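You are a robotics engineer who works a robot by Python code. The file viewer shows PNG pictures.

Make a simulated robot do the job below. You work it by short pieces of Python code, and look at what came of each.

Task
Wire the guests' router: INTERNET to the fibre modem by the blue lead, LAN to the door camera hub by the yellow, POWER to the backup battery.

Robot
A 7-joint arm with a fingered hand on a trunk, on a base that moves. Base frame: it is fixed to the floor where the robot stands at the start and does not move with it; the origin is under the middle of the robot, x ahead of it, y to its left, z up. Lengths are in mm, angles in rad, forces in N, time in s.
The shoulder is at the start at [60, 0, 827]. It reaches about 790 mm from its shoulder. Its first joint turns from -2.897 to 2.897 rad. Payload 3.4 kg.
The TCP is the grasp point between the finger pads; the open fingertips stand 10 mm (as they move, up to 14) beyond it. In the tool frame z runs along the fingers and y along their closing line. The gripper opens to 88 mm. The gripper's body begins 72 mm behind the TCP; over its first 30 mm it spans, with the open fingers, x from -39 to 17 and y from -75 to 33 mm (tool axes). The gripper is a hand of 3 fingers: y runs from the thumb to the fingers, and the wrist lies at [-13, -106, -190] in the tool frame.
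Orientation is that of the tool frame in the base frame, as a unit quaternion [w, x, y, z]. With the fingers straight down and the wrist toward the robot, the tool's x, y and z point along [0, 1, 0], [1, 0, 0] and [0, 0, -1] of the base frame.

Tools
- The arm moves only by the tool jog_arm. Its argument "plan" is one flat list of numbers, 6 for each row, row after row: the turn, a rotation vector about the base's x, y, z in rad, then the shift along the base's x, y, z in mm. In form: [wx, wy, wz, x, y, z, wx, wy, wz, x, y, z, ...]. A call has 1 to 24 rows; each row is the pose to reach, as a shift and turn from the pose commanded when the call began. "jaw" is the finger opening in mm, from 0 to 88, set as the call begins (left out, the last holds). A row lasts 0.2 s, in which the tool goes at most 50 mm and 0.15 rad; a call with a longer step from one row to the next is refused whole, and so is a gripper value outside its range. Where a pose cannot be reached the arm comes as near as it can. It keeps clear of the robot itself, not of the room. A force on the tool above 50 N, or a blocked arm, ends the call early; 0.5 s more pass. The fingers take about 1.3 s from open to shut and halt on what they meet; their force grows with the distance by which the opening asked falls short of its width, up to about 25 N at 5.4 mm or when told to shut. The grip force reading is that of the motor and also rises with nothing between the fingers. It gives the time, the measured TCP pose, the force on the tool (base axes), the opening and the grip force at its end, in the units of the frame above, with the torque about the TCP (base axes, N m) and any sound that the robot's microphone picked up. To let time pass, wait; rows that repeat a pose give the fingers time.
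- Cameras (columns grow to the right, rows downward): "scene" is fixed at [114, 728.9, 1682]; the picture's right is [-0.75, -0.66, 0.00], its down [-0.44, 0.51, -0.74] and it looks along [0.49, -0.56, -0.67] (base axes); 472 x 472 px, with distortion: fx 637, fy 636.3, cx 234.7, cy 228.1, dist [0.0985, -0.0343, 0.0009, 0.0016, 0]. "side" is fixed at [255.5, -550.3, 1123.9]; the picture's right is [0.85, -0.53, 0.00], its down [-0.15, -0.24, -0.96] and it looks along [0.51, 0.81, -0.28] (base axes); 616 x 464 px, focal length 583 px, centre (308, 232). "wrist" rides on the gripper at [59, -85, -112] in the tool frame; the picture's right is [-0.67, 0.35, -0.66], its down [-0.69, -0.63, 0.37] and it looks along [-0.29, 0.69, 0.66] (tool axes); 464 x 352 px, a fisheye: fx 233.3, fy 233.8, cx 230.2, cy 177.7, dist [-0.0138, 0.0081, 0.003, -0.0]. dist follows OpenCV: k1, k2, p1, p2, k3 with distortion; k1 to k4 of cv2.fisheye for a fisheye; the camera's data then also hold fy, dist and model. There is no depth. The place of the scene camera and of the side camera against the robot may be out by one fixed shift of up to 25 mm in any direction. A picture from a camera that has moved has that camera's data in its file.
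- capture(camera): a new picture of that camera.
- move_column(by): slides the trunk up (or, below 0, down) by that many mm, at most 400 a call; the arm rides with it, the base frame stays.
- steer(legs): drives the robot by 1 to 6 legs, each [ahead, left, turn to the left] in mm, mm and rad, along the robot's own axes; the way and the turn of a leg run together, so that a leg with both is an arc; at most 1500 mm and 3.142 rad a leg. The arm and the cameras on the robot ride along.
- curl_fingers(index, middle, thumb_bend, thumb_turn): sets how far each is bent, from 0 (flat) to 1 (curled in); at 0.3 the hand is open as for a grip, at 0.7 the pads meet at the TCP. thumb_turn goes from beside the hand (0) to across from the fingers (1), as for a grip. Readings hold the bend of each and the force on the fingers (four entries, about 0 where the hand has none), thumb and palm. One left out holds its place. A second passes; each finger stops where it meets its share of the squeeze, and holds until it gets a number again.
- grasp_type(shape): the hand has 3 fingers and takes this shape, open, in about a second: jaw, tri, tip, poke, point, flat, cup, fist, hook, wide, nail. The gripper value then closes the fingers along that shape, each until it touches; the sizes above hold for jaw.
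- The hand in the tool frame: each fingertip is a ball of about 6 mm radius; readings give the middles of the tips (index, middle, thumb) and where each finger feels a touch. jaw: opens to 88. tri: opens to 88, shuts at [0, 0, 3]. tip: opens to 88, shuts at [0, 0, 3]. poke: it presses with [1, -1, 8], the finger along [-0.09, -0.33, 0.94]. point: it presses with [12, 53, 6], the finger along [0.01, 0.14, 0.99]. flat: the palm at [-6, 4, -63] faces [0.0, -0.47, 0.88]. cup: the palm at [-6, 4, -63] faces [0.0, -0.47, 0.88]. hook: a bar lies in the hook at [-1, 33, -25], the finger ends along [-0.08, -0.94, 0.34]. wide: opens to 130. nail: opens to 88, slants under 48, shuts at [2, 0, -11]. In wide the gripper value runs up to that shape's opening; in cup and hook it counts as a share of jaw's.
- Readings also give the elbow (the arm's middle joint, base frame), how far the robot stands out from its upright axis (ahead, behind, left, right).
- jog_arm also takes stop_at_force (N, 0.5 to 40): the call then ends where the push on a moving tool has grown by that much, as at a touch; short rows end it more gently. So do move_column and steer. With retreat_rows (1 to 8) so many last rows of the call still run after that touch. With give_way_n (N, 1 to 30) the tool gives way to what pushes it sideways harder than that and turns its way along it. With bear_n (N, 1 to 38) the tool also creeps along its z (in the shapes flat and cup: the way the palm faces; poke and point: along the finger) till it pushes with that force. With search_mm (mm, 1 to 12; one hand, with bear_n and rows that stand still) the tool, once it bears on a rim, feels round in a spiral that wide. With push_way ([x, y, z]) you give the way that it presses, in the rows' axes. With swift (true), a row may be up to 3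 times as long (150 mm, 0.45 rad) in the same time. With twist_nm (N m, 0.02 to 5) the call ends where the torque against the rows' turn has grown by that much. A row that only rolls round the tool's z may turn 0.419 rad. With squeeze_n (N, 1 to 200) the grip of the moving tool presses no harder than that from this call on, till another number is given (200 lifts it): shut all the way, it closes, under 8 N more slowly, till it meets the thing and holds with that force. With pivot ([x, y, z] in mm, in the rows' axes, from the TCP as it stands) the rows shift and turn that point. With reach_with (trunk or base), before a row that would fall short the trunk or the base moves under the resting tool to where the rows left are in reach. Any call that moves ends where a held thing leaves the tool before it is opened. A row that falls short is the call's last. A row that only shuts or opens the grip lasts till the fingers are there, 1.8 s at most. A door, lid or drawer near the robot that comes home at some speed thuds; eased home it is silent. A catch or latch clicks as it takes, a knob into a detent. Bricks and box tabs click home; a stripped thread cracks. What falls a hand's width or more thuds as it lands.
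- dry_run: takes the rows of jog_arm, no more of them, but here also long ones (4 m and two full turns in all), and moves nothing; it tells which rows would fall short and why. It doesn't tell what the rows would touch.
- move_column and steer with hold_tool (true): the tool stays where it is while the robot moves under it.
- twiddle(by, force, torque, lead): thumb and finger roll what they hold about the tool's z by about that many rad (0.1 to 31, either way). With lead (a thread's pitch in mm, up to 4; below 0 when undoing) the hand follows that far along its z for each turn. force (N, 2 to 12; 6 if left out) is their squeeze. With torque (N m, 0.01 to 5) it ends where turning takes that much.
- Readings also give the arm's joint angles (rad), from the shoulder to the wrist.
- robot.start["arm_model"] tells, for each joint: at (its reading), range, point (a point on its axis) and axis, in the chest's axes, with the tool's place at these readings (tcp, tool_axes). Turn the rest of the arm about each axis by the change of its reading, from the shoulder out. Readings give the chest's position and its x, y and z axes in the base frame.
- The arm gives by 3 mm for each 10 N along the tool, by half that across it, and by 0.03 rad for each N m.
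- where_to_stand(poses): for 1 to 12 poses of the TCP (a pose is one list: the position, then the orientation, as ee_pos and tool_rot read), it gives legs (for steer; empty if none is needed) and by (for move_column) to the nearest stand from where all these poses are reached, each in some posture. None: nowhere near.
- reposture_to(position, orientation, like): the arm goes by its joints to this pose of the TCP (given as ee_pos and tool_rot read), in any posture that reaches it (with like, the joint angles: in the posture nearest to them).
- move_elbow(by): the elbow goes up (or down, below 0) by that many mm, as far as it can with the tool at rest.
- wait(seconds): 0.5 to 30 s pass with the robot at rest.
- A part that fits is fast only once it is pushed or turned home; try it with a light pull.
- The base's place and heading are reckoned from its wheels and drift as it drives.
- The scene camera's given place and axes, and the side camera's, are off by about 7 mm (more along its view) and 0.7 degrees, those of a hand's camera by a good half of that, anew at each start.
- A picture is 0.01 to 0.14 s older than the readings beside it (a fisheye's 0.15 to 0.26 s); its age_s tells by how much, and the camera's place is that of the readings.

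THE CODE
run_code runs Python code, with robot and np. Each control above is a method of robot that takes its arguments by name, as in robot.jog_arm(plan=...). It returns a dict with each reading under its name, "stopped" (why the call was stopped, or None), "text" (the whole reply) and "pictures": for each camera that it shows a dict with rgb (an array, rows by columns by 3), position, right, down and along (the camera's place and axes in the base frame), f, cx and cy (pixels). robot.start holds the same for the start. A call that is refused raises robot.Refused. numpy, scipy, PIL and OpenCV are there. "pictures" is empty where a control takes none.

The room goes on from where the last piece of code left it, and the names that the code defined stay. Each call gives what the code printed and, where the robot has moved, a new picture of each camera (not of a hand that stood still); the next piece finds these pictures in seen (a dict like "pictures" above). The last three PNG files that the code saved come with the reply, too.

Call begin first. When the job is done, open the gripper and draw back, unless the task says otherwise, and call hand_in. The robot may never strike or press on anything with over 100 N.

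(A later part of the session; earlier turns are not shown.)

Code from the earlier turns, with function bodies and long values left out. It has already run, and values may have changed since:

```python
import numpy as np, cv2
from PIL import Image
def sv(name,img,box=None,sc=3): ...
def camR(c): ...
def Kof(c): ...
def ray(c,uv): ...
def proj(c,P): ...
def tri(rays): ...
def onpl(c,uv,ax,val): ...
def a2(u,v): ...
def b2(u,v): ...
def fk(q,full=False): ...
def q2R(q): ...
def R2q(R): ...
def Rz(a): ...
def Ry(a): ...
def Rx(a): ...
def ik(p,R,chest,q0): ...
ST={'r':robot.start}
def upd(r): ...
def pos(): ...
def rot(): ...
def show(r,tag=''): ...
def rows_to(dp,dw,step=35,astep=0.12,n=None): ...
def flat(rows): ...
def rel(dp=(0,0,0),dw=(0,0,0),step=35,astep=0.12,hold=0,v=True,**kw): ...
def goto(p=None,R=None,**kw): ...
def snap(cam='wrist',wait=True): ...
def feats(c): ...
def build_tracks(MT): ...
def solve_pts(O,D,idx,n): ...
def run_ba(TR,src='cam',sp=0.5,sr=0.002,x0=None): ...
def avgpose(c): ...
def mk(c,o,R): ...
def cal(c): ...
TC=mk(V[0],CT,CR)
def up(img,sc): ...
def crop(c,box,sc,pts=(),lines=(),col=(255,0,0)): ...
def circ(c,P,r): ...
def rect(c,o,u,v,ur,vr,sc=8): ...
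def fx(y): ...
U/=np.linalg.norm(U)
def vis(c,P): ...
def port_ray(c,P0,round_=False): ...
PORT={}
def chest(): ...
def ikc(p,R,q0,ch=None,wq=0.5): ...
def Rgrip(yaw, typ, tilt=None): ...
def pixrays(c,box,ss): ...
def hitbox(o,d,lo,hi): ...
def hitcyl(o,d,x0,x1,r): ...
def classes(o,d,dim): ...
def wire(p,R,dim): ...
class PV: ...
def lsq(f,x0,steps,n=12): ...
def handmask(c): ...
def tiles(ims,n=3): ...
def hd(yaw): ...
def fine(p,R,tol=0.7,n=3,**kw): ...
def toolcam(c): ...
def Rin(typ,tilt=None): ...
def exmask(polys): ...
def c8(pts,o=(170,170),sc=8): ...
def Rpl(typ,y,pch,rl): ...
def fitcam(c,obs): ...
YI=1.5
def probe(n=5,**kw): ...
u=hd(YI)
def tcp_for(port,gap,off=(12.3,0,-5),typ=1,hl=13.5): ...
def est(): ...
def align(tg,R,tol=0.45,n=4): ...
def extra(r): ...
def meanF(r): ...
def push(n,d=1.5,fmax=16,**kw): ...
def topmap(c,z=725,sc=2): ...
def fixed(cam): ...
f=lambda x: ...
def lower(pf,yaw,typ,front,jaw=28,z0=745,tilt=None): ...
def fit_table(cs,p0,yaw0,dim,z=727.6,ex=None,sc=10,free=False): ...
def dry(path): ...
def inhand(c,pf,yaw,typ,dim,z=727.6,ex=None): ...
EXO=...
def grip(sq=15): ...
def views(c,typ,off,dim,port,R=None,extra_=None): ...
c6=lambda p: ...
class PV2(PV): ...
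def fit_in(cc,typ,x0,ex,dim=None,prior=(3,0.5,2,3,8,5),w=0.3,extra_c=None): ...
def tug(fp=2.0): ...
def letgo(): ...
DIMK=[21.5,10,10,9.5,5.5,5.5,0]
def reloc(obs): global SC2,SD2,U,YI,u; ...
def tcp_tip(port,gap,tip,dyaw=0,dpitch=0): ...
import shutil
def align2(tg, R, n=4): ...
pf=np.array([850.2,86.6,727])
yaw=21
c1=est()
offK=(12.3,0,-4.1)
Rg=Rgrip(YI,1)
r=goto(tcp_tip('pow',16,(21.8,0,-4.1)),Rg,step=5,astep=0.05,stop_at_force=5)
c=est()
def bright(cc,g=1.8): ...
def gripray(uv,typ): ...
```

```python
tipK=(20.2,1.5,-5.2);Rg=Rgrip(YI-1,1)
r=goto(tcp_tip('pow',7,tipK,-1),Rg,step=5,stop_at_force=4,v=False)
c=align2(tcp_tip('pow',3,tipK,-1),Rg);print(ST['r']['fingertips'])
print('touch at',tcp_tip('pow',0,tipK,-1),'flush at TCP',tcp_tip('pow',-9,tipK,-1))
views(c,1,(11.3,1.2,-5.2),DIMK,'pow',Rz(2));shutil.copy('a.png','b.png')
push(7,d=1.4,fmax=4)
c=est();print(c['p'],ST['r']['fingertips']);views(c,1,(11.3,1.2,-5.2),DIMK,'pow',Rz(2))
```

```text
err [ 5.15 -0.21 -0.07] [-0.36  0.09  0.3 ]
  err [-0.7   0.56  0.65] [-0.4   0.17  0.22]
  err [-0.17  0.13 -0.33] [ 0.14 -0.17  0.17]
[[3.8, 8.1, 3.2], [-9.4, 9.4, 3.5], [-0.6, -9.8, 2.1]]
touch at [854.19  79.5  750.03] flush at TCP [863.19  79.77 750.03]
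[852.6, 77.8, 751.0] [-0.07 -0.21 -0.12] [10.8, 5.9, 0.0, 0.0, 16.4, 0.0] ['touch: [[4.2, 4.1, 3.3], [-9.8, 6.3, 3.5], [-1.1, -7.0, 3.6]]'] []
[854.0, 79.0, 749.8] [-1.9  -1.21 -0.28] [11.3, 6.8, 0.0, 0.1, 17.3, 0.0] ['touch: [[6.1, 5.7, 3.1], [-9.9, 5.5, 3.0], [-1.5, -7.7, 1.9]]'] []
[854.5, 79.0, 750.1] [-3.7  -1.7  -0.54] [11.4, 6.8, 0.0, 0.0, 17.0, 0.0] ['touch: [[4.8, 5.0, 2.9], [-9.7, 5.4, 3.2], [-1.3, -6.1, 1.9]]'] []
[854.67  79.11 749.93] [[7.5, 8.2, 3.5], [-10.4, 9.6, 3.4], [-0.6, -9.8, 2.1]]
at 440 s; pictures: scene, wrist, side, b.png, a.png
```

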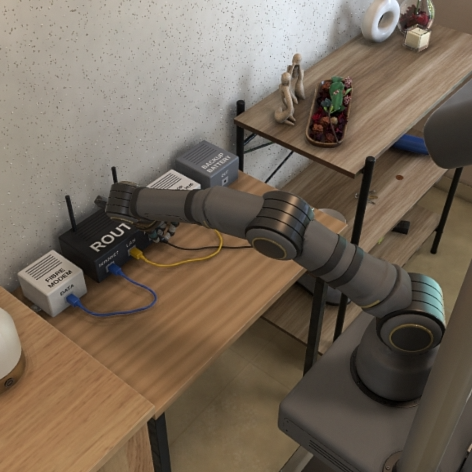

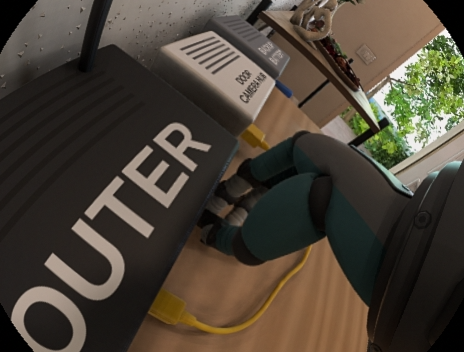

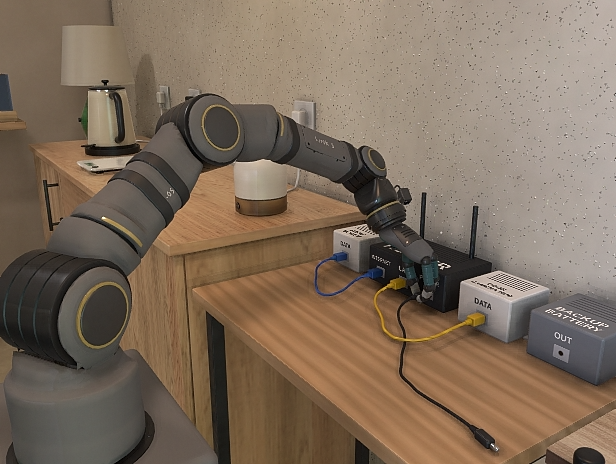

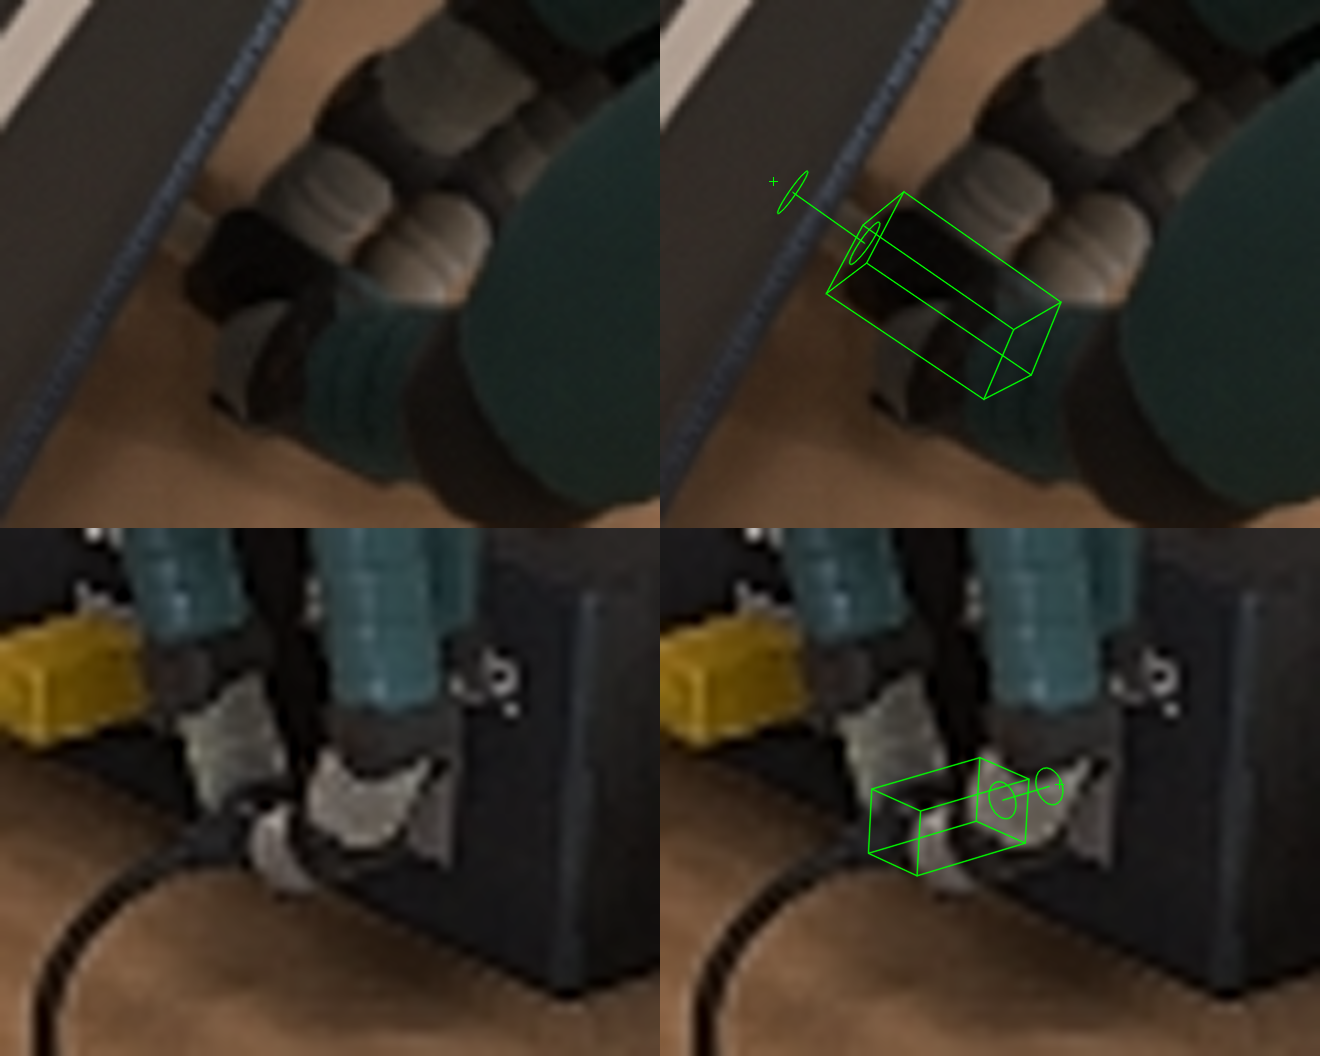

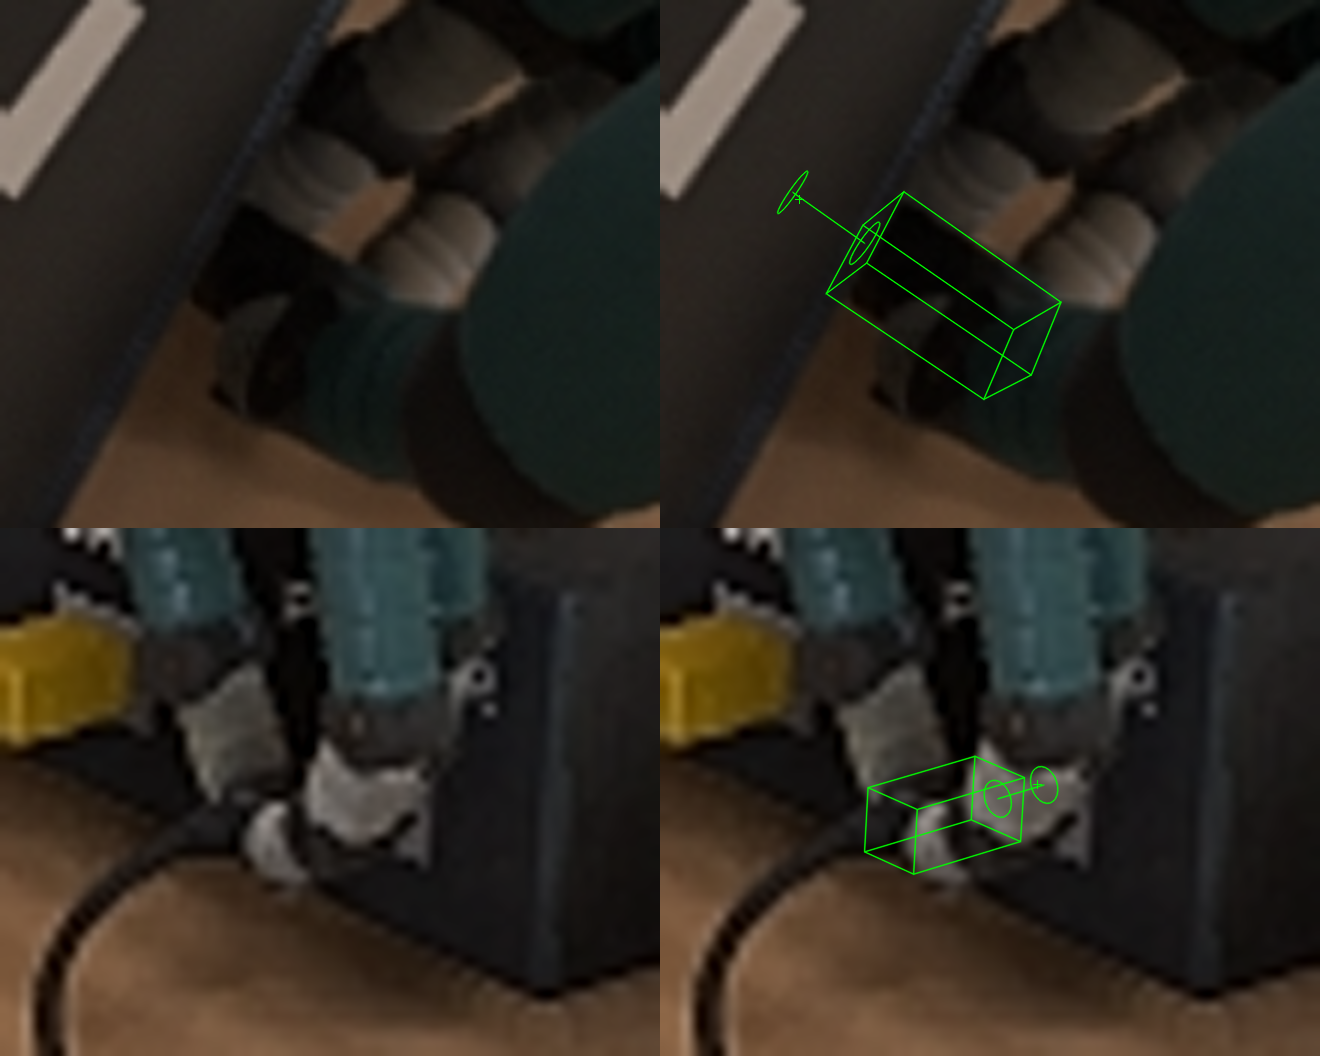

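```python
r=rel(-15*u,step=3,v=False);c=est();print(c['p'],ST['r']['fingertips'],ST['r']['finger forces'])
ims=[crop(bright(toolcam(c)),(175,185,245,245),10),crop(bright(toolcam(c)),(175,185,245,245),10,[],wire(Rin(1)@np.array([11.3,1.2,-5.2]),Rin(1)@Rz(2),DIMK),(0,255,0))]
Image.fromarray(tiles(ims,2)).save('b.png')
r=rel(-22*u,step=6,v=False);c2=est();print(c2['p'])
uu=proj(c2,PORT['pow']).astype(int);b=(uu[0]-25,uu[1]-25,uu[0]+25,uu[1]+25)
t=np.linspace(0,2*np.pi,30);ring=PORT['pow']+3.2*(np.outer(np.cos(t),U)+np.outer(np.sin(t),[0,0,1]))
bez=PORT['pow']+np.array([a*11.2*U+[0,0,b_*9.2] for a,b_ in [(1,1),(1,-1),(-1,-1),(-1,1),(1,1)]])
Image.fromarray(tiles([crop(bright(c2),b,12),crop(bright(c2),b,12,[],[ring,bez],(0,255,0))],2)).save('c.png')
views(c2,1,(11.3,1.2,-5.2),DIMK,'pow',Rz(2))
```

```text
[841.83  77.56 750.07] [[5.4, 9.5, 4.1], [-9.9, 8.7, 3.5], [0.9, -9.9, 1.7]] [11.4, 4.5, 0.0, 0.0, 16.0, 0.0]
[818.68  77.62 751.61]
at 444 s; pictures: scene, wrist, side, b.png, c.png, a.png
```

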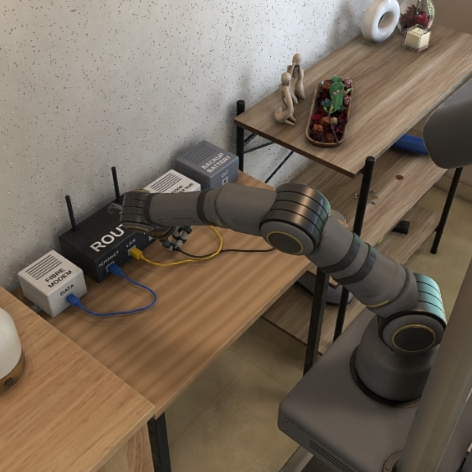

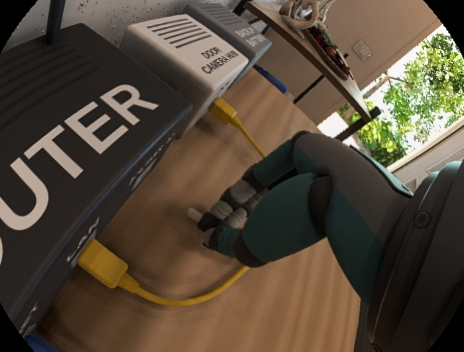

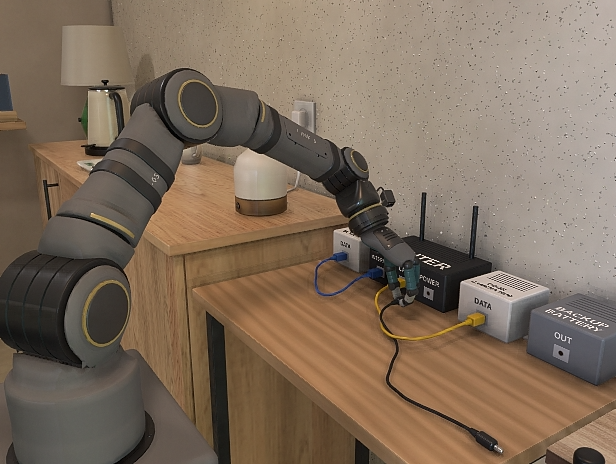

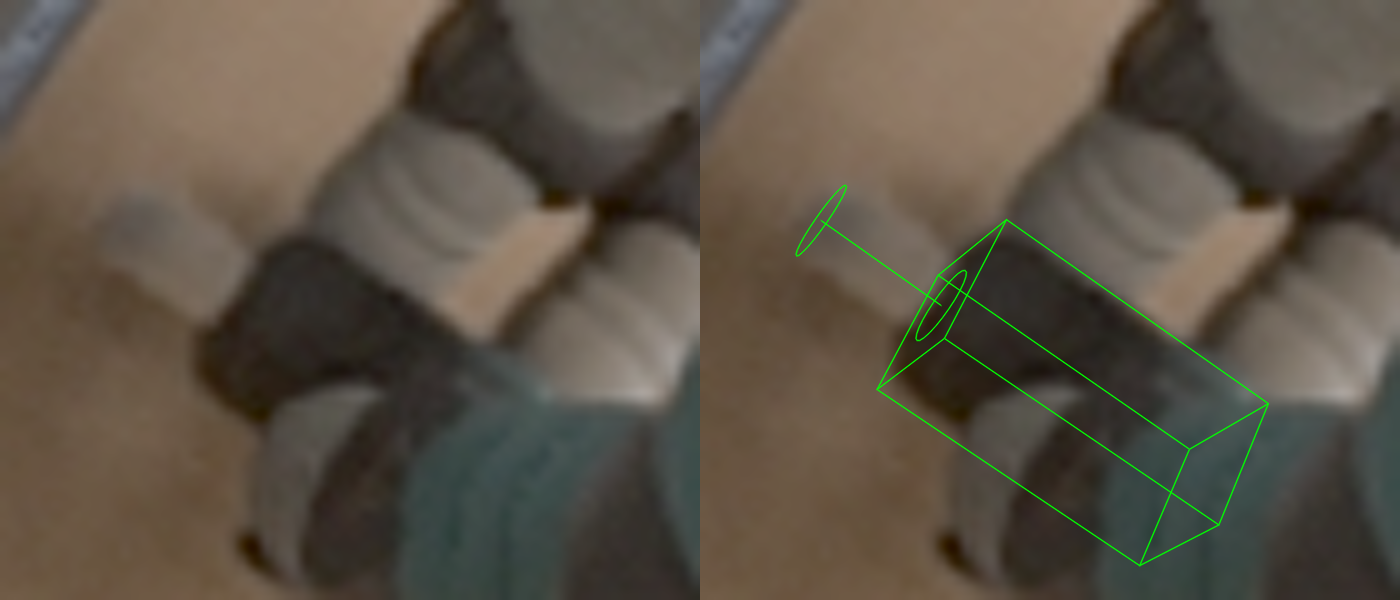

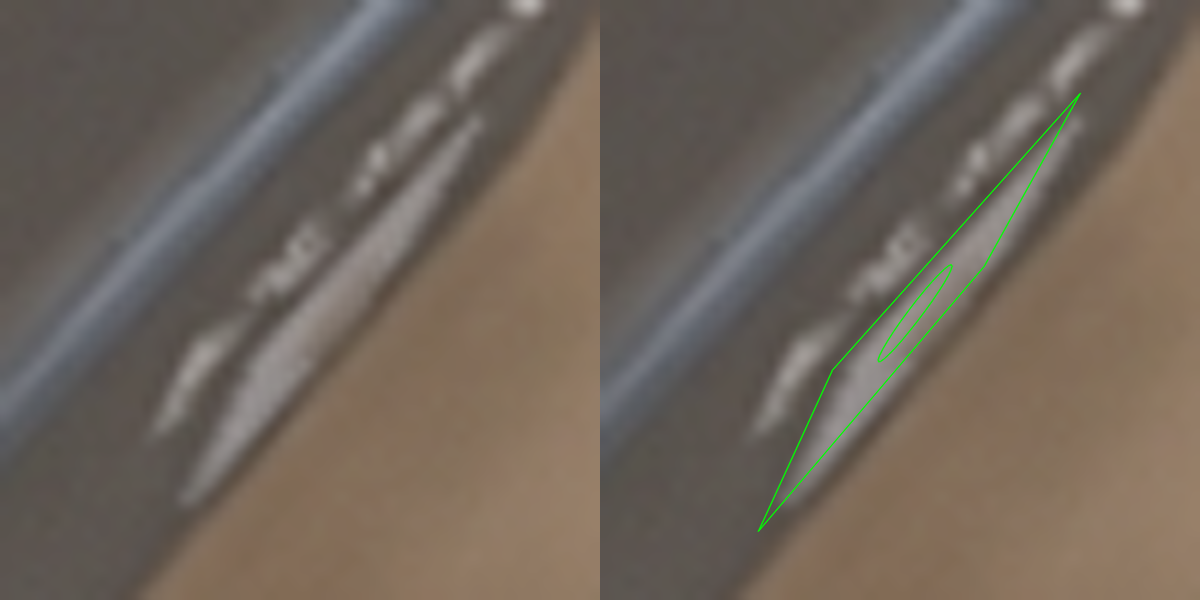

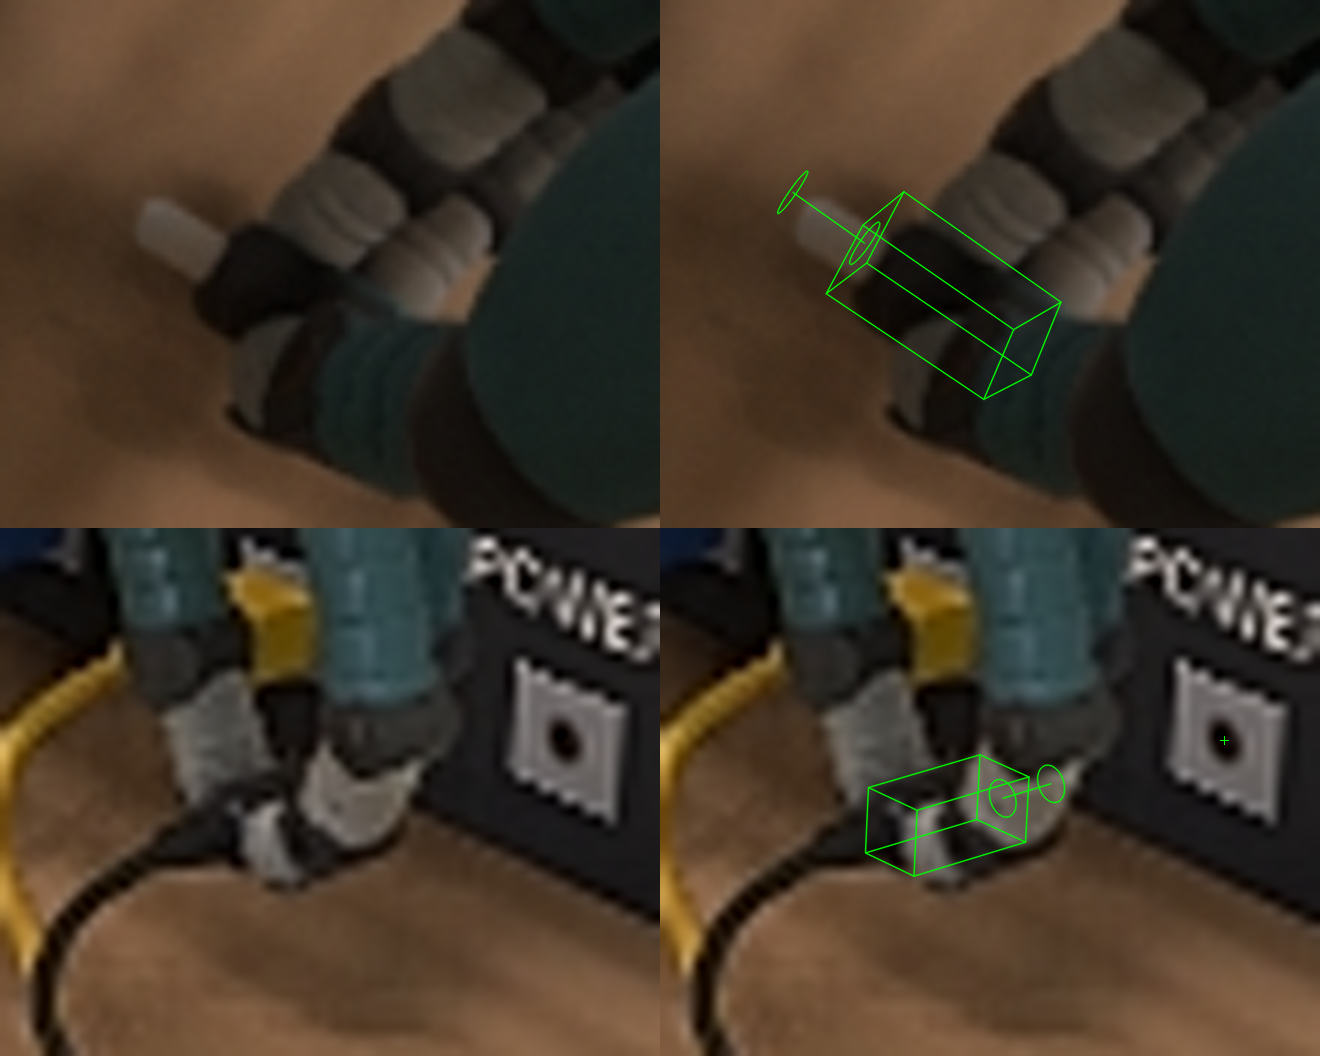

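```python
r=rel(hold=4,squeeze_n=13,v=False)
r=goto(tcp_tip('pow',15,tipK,-1),Rg,step=5,stop_at_force=4,v=False)
ims=[]
for i in range(6):
    c=est();print(c['p'],ST['r']['fingertips'],ST['r']['finger forces'],[l for l in extra(ST['r']) if 'touch' in l])
    ims.append(crop(bright(toolcam(c)),(175,190,235,240),9,[Rin(1)@np.array(tipK)],[],(0,255,0)))
Image.fromarray(tiles(ims,3)).save('a.png')
```

```text
[840.74  80.91 748.6 ] [[4.0, 8.4, 4.4], [-9.9, 9.7, 2.8], [-0.7, -10.4, 2.1]] [7.6, 4.2, 0.0, 0.1, 11.7, 0.0] ['touch: [[3.7, 5.7, 3.4], [-10.1, 5.8, 3.8], [-1.1, -6.7, 2.0]]']
[840.73  80.86 748.61] [[4.0, 8.4, 4.4], [-9.9, 9.7, 2.8], [-0.7, -10.4, 2.1]] [7.7, 4.0, 0.0, 0.1, 11.7, 0.1] ['touch: [[4.6, 5.6, 2.8], [-10.2, 5.5, 3.2], [-1.7, -6.7, 2.3]]']
[840.73  80.91 748.61] [[4.0, 8.4, 4.4], [-9.6, 8.5, 2.5], [-0.7, -10.4, 2.1]] [8.0, 3.6, 0.0, 0.0, 11.5, 0.0] ['touch: [[3.9, 5.2, 2.7], [-10.7, 5.9, 2.5], [0.4, -7.0, 2.3]]']
[840.73  80.86 748.61] [[4.0, 8.4, 4.4], [-9.6, 8.5, 2.5], [-0.7, -10.4, 2.1]] [8.0, 3.5, 0.0, 0.0, 11.5, 0.0] ['touch: [[4.0, 5.2, 2.6], [-9.6, 4.9, 2.8], [0.0, -7.7, 2.6]]']
[840.73  80.86 748.61] [[4.0, 8.4, 4.4], [-9.6, 8.5, 2.5], [-0.7, -10.4, 2.1]] [8.0, 3.6, 0.0, 0.0, 11.5, 0.0] ['touch: [[3.8, 5.2, 2.8], [-9.7, 4.7, 2.4], [0.8, -7.1, 1.7]]']
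[840.73  80.86 748.61] [[4.0, 8.4, 4.4], [-9.6, 8.5, 2.5], [-0.7, -10.4, 2.1]] [7.9, 3.7, 0.1, 0.0, 11.6, 0.0] ['touch: [[3.7, 5.4, 3.4], [-10.6, 4.1, 3.0], [-0.2, -6.9, 1.6]]']
at 450 s; pictures: scene, wrist, side, a.png
```

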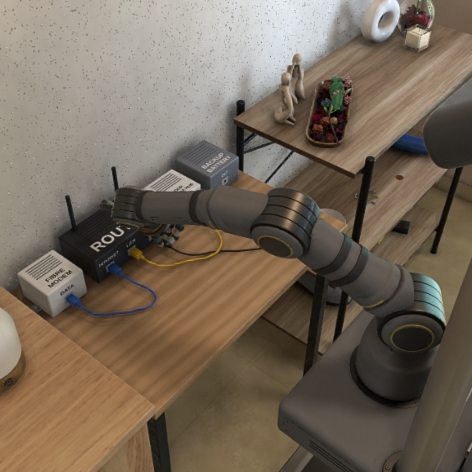

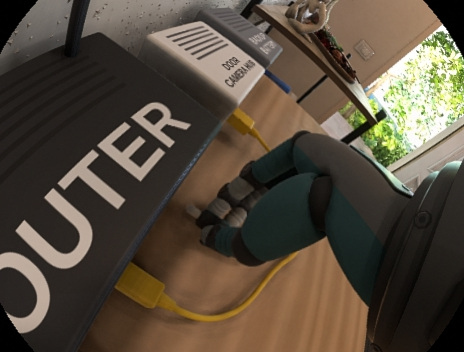

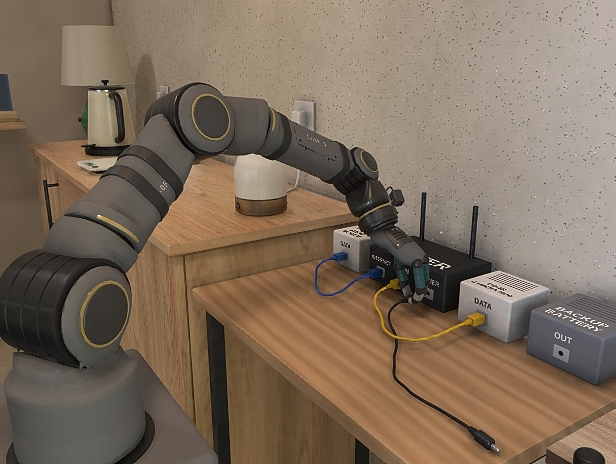

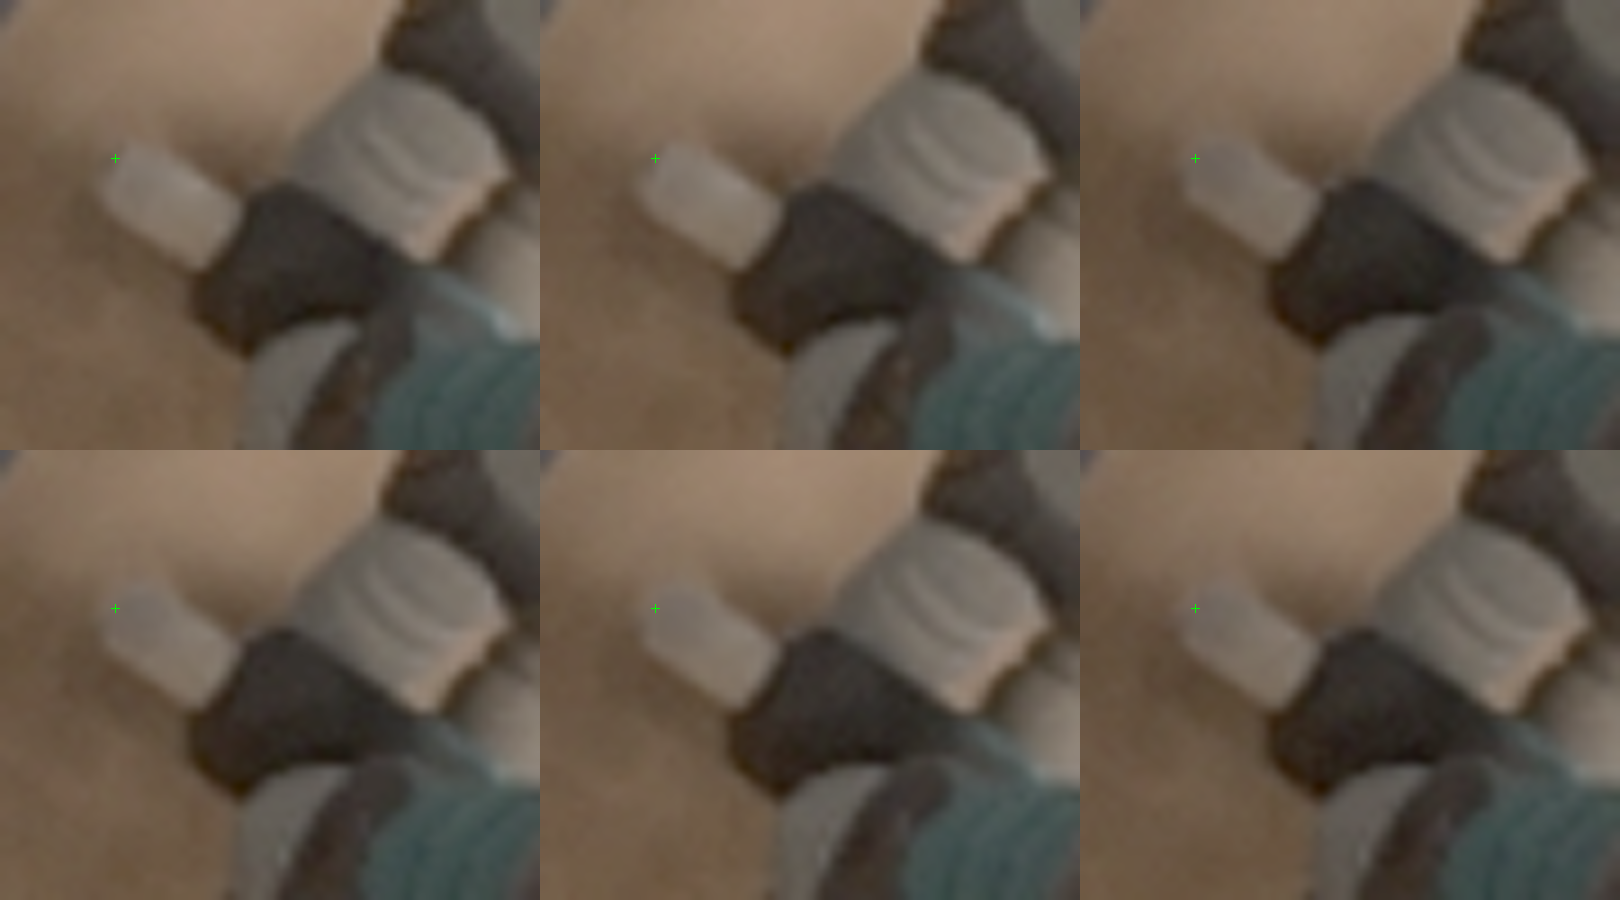

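```python
tipK=(20.2,2.5,-4.3)
r=goto(tcp_tip('pow',6,tipK,-1),Rg,step=5,stop_at_force=4,v=False)
c=align2(tcp_tip('pow',3,tipK,-1),Rg);print(ST['r']['fingertips'])
print('touch at',tcp_tip('pow',0,tipK,-1),'flush at TCP',tcp_tip('pow',-9,tipK,-1))
push(8,d=1.2,fmax=3.5)
c=est();print(c['p'],ST['r']['fingertips']);views(c,1,(11.3,2,-4.3),DIMK,'pow',Rz(2))
```

```text
err [ 2.33 -0.88  0.36] [-0.09  0.16 -0.31]
  err [ 1.79 -0.61  0.32] [ 0.28 -0.38  0.19]
  err [ 0.8   0.76 -0.03] [0.   0.07 0.17]
  err [ 0.71 -0.42  1.07] [-0.01  0.12 -0.3 ]
[[6.7, 7.9, 3.7], [-9.6, 8.5, 2.5], [-0.6, -10.1, 1.8]]
touch at [854.2   78.5  749.13] flush at TCP [863.2   78.77 749.13]
[853.6, 77.3, 749.7] [-0.43  0.03 -0.38] [7.9, 3.5, 0.0, 0.0, 10.6, 0.0] ['touch: [[7.5, 4.6, 3.0], [-9.4, 4.2, 3.4], [1.5, -7.9, 1.8]]'] []
[853.0, 78.0, 750.4] [-1.58 -2.13 -0.53] [9.0, 3.5, 0.0, 0.1, 10.5, 0.0] ['touch: [[6.8, 4.5, 3.3], [-8.2, 4.2, 2.7], [0.9, -7.9, 1.9]]'] []
[854.3, 77.6, 750.4] [-3.27 -1.29  0.21] [7.7, 4.1, 0.0, 0.0, 11.1, 0.1] ['touch: [[6.5, 3.7, 3.1], [-8.2, 4.5, 2.9], [-0.1, -8.1, 1.7]]'] []
[854.13  77.22 749.67] [[6.9, 7.0, 2.7], [-8.8, 8.6, 3.0], [-0.1, -8.7, 1.7]]
at 460 s; pictures: scene, wrist, side, a.png
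```

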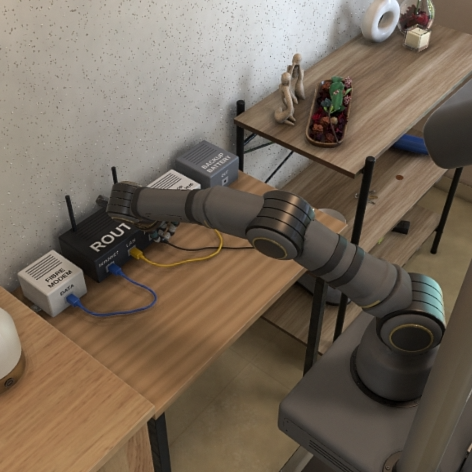

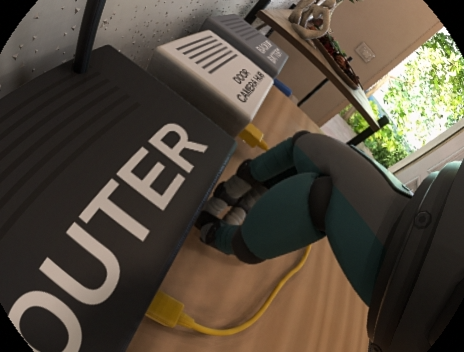

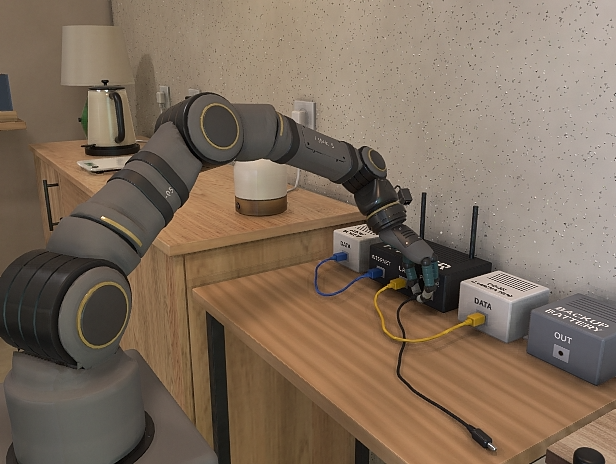

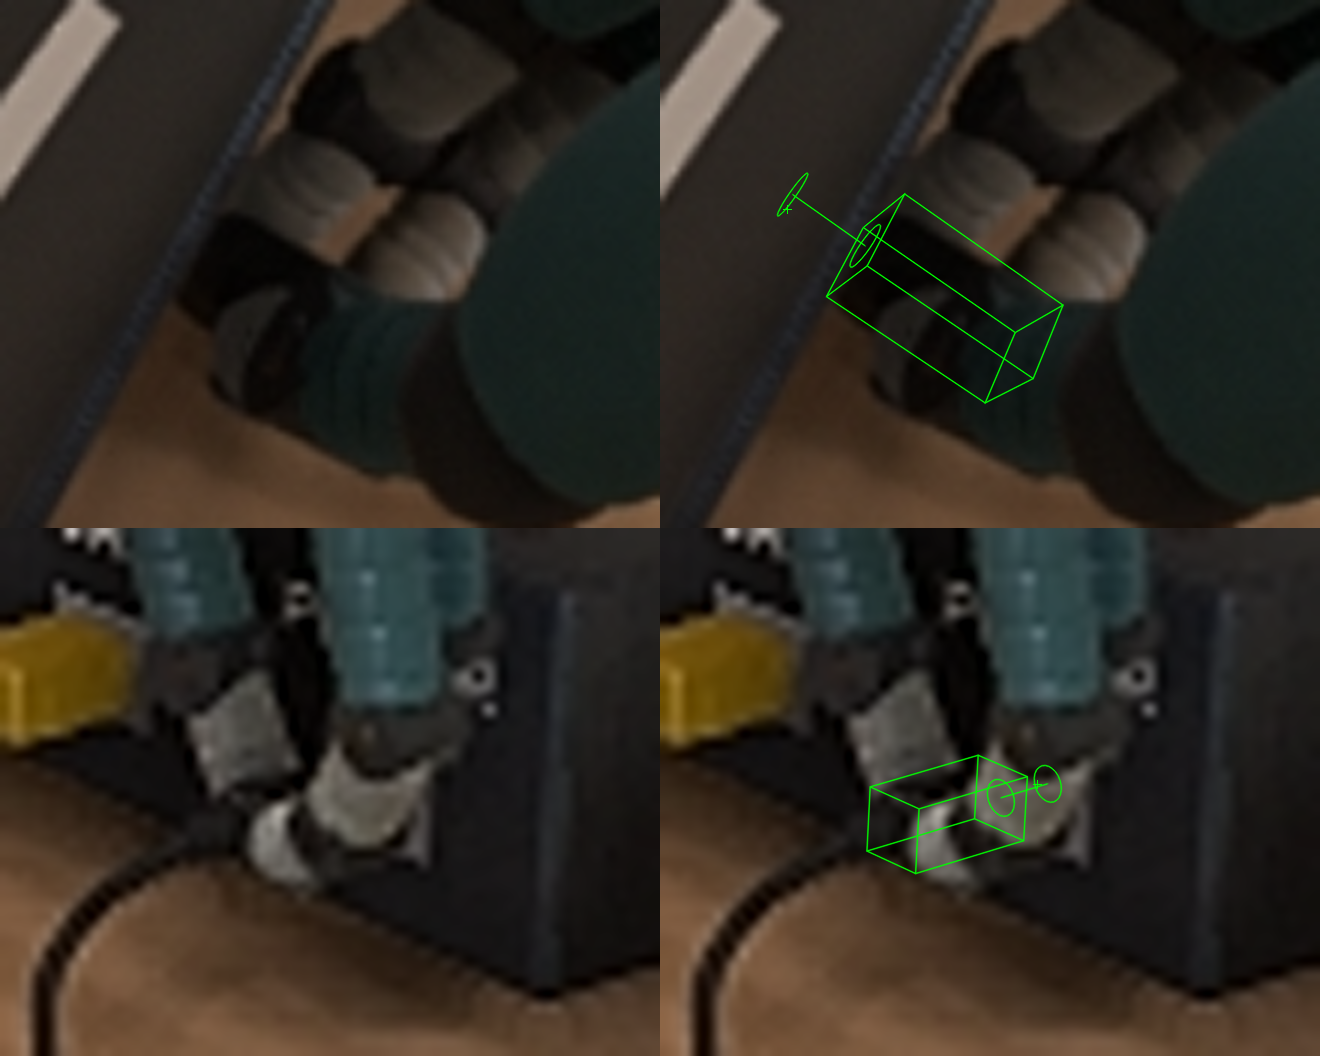

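```python
r=rel(-17*u,step=3,v=False)
ims=[]
for i in range(6):
    c=est();print(c['p'],ST['r']['fingertips'],ST['r']['finger forces'],[l for l in extra(ST['r']) if 'touch' in l])
    ims.append(crop(bright(toolcam(c)),(175,190,235,240),9,[Rin(1)@np.array(tipK)],[],(0,255,0)))
Image.fromarray(tiles(ims,3)).save('b.png');views(c,1,(11.3,2,-4.3),DIMK,'pow',Rz(2))
```

```text
[838.98  76.55 749.96] [[5.2, 6.1, 2.9], [-8.8, 8.6, 3.0], [0.6, -10.0, 2.2]] [8.3, 2.8, 0.0, 0.0, 11.1, 0.1] ['touch: [[4.2, 3.1, 2.9], [-9.2, 4.0, 1.6], [0.5, -9.1, 1.6]]']
[838.97  76.55 749.97] [[5.2, 6.1, 2.9], [-8.8, 8.6, 3.0], [0.6, -10.0, 2.2]] [8.1, 2.8, 0.0, 0.0, 10.9, 0.0] ['touch: [[5.8, 3.5, 2.9], [-8.8, 4.6, 2.3], [1.3, -7.3, 2.6]]']
[838.97  76.55 749.96] [[5.2, 6.1, 2.9], [-8.8, 8.6, 3.0], [1.0, -8.7, 1.4]] [8.0, 3.5, 0.0, 0.1, 11.6, 0.0] ['touch: [[5.7, 4.0, 2.8], [-9.2, 4.3, 1.8], [0.6, -8.0, 1.8]]']
[838.97  76.6  749.96] [[5.2, 6.1, 2.9], [-8.8, 8.6, 3.0], [1.0, -8.7, 1.4]] [8.2, 3.5, 0.1, 0.0, 11.6, 0.1] ['touch: [[5.0, 3.7, 2.9], [-8.5, 3.9, 2.6], [0.5, -8.6, 1.3]]']
[838.97  76.55 749.97] [[5.2, 6.1, 2.9], [-8.8, 8.6, 3.0], [1.0, -8.7, 1.4]] [8.1, 3.5, 0.0, 0.1, 11.7, 0.0] ['touch: [[5.7, 3.4, 3.5], [-8.6, 4.0, 2.2], [0.8, -8.1, 1.5]]']
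[838.97  76.6  749.96] [[5.2, 6.1, 2.9], [-8.8, 8.6, 3.0], [1.0, -8.7, 1.4]] [8.2, 3.4, 0.0, 0.0, 11.6, 0.0] ['touch: [[4.8, 4.0, 3.0], [-9.1, 3.1, 2.1], [0.8, -8.2, 2.2]]']
at 465 s; pictures: scene, wrist, side, b.png, a.png
```

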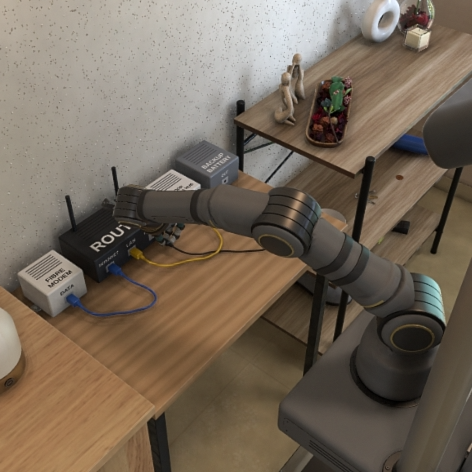

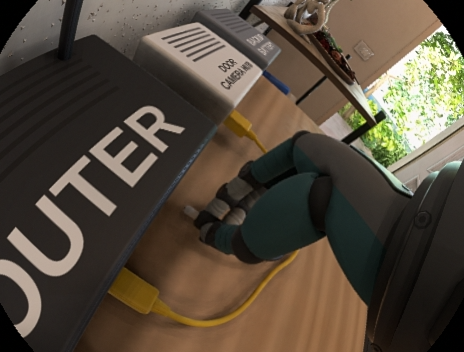

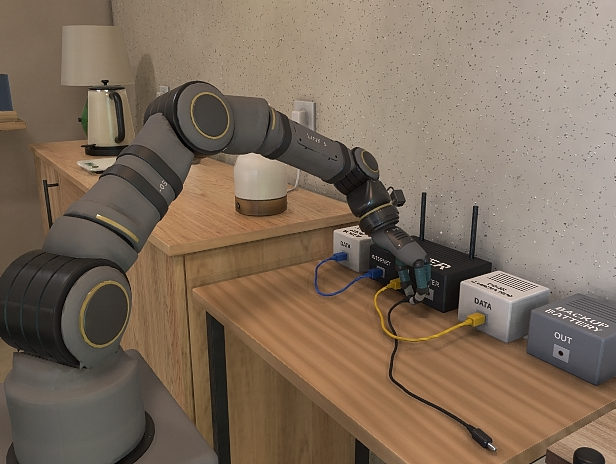

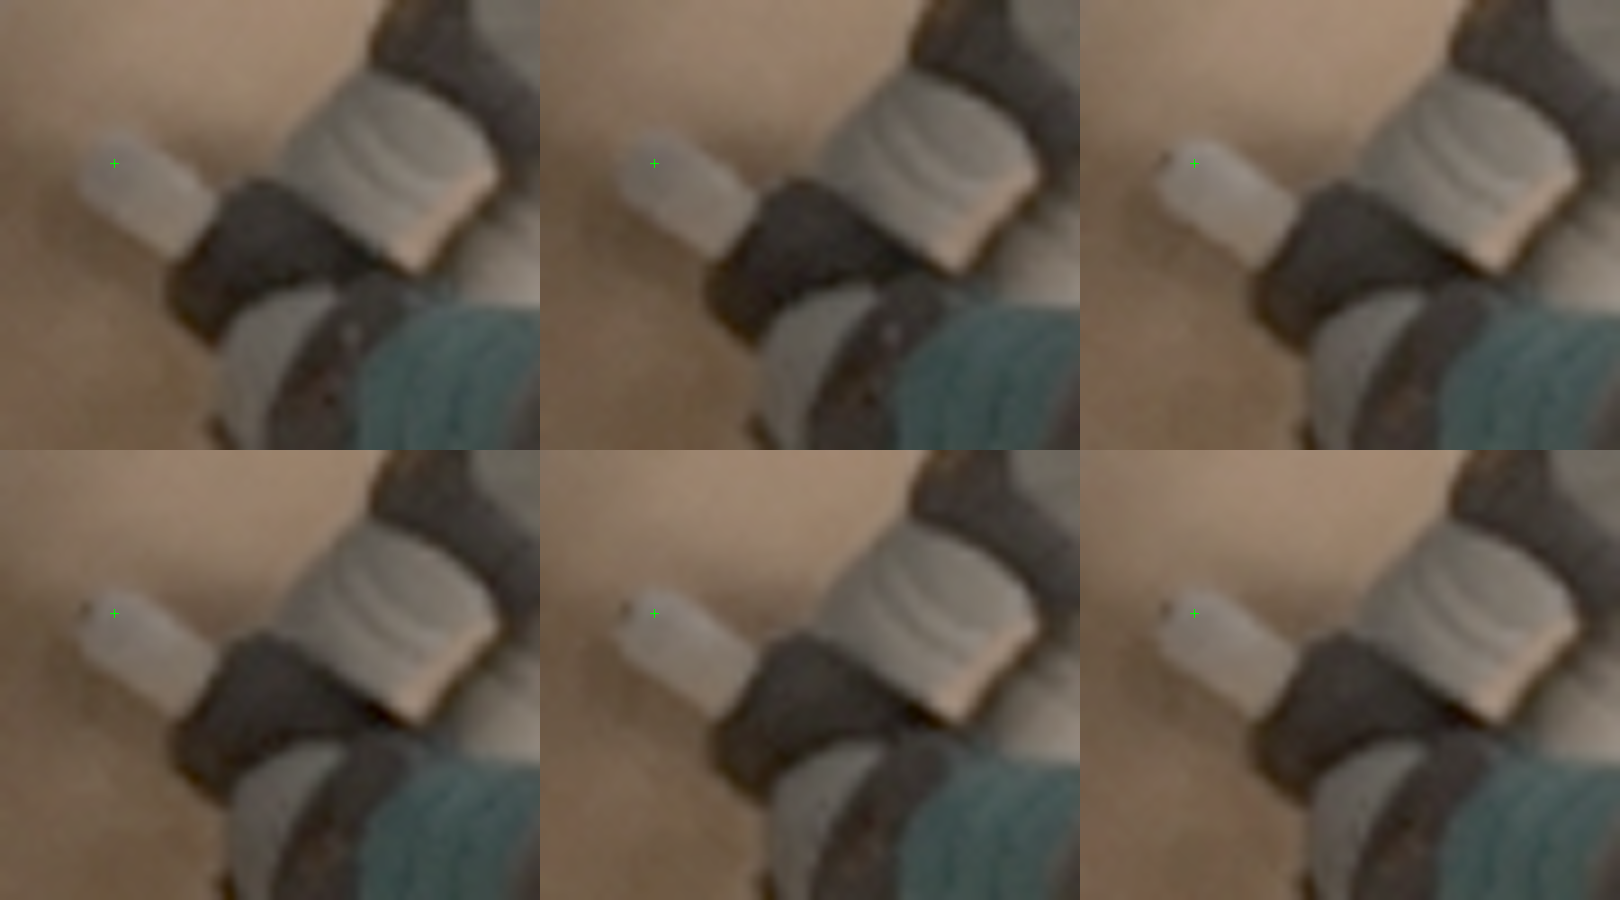

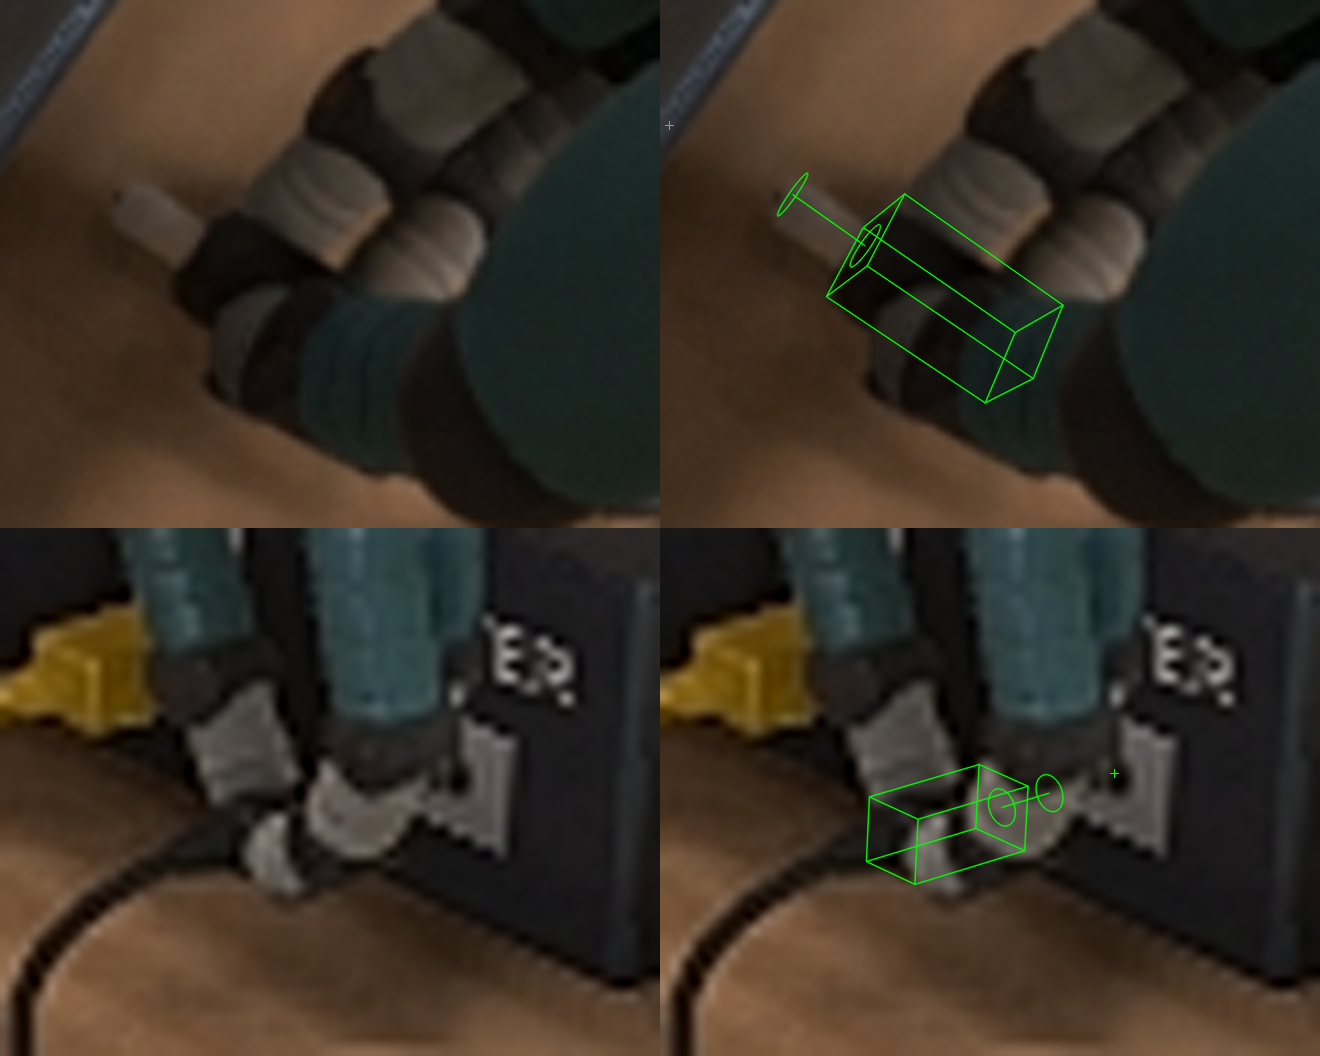

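```python
r=goto((836,77,740),Rg,step=4,v=False)
r=rel((0,0,-9),step=1.5,stop_at_force=1.2)
r=rel(hold=4,jaw=16,v=False);r=rel(hold=4,jaw=26)
r=rel((-2,0,30),step=8,v=False)
r=goto((830,62,778),Rgrip(20,1),step=15,v=False);cK=est()
im=rect(bright(cK),(840,80,727),(0,-1,0),(-1,0,0),(-30,30),(-30,30),10).copy();cv2.drawMarker(im,(300,300),(255,0,0),cv2.MARKER_CROSS,14,1);Image.fromarray(im).save('b.png')
```

```text
t 467.9 p [835.9, 76.1, 732.3] F [1.2, -0.1, -0.1] M [0.0, -0.04, 0.0] w 6.5 gf 13.2 q [-0.58  0.82 -0.42  1.3  -0.39  1.16  2.08] STOP stopped in row 6: the force on the tool changed by as much as was asked; the commanded pose now lies on the row's line, as far along as the tool got
    touch: [[6.2, 3.1, 3.2], [-10.1, 5.7, 2.3], [-1.2, -8.4, 2.2]] | joints allow a turn about the tool's z of: [0.873, -4.014] | stopped in row 6: the force on the tool changed by as much as was asked; the commanded pose now lies on the row's line, as far along as the tool got
 t 472.2 p [835.7, 76.2, 732.7] F [-0.2, -0.3, 1.0] M [-0.04, -0.01, -0.01] w 26.4 gf 0.2 q [-0.58  0.82 -0.42  1.3  -0.39  1.16  2.08]  
    mean force: [-0.1, -0.11, 1.54] | touch: [-, [-12.8, 17.5, 10.1], -] | joints allow a turn about the tool's z of: [0.873, -4.014]
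at 475 s; pictures: scene, wrist, side, b.png
```

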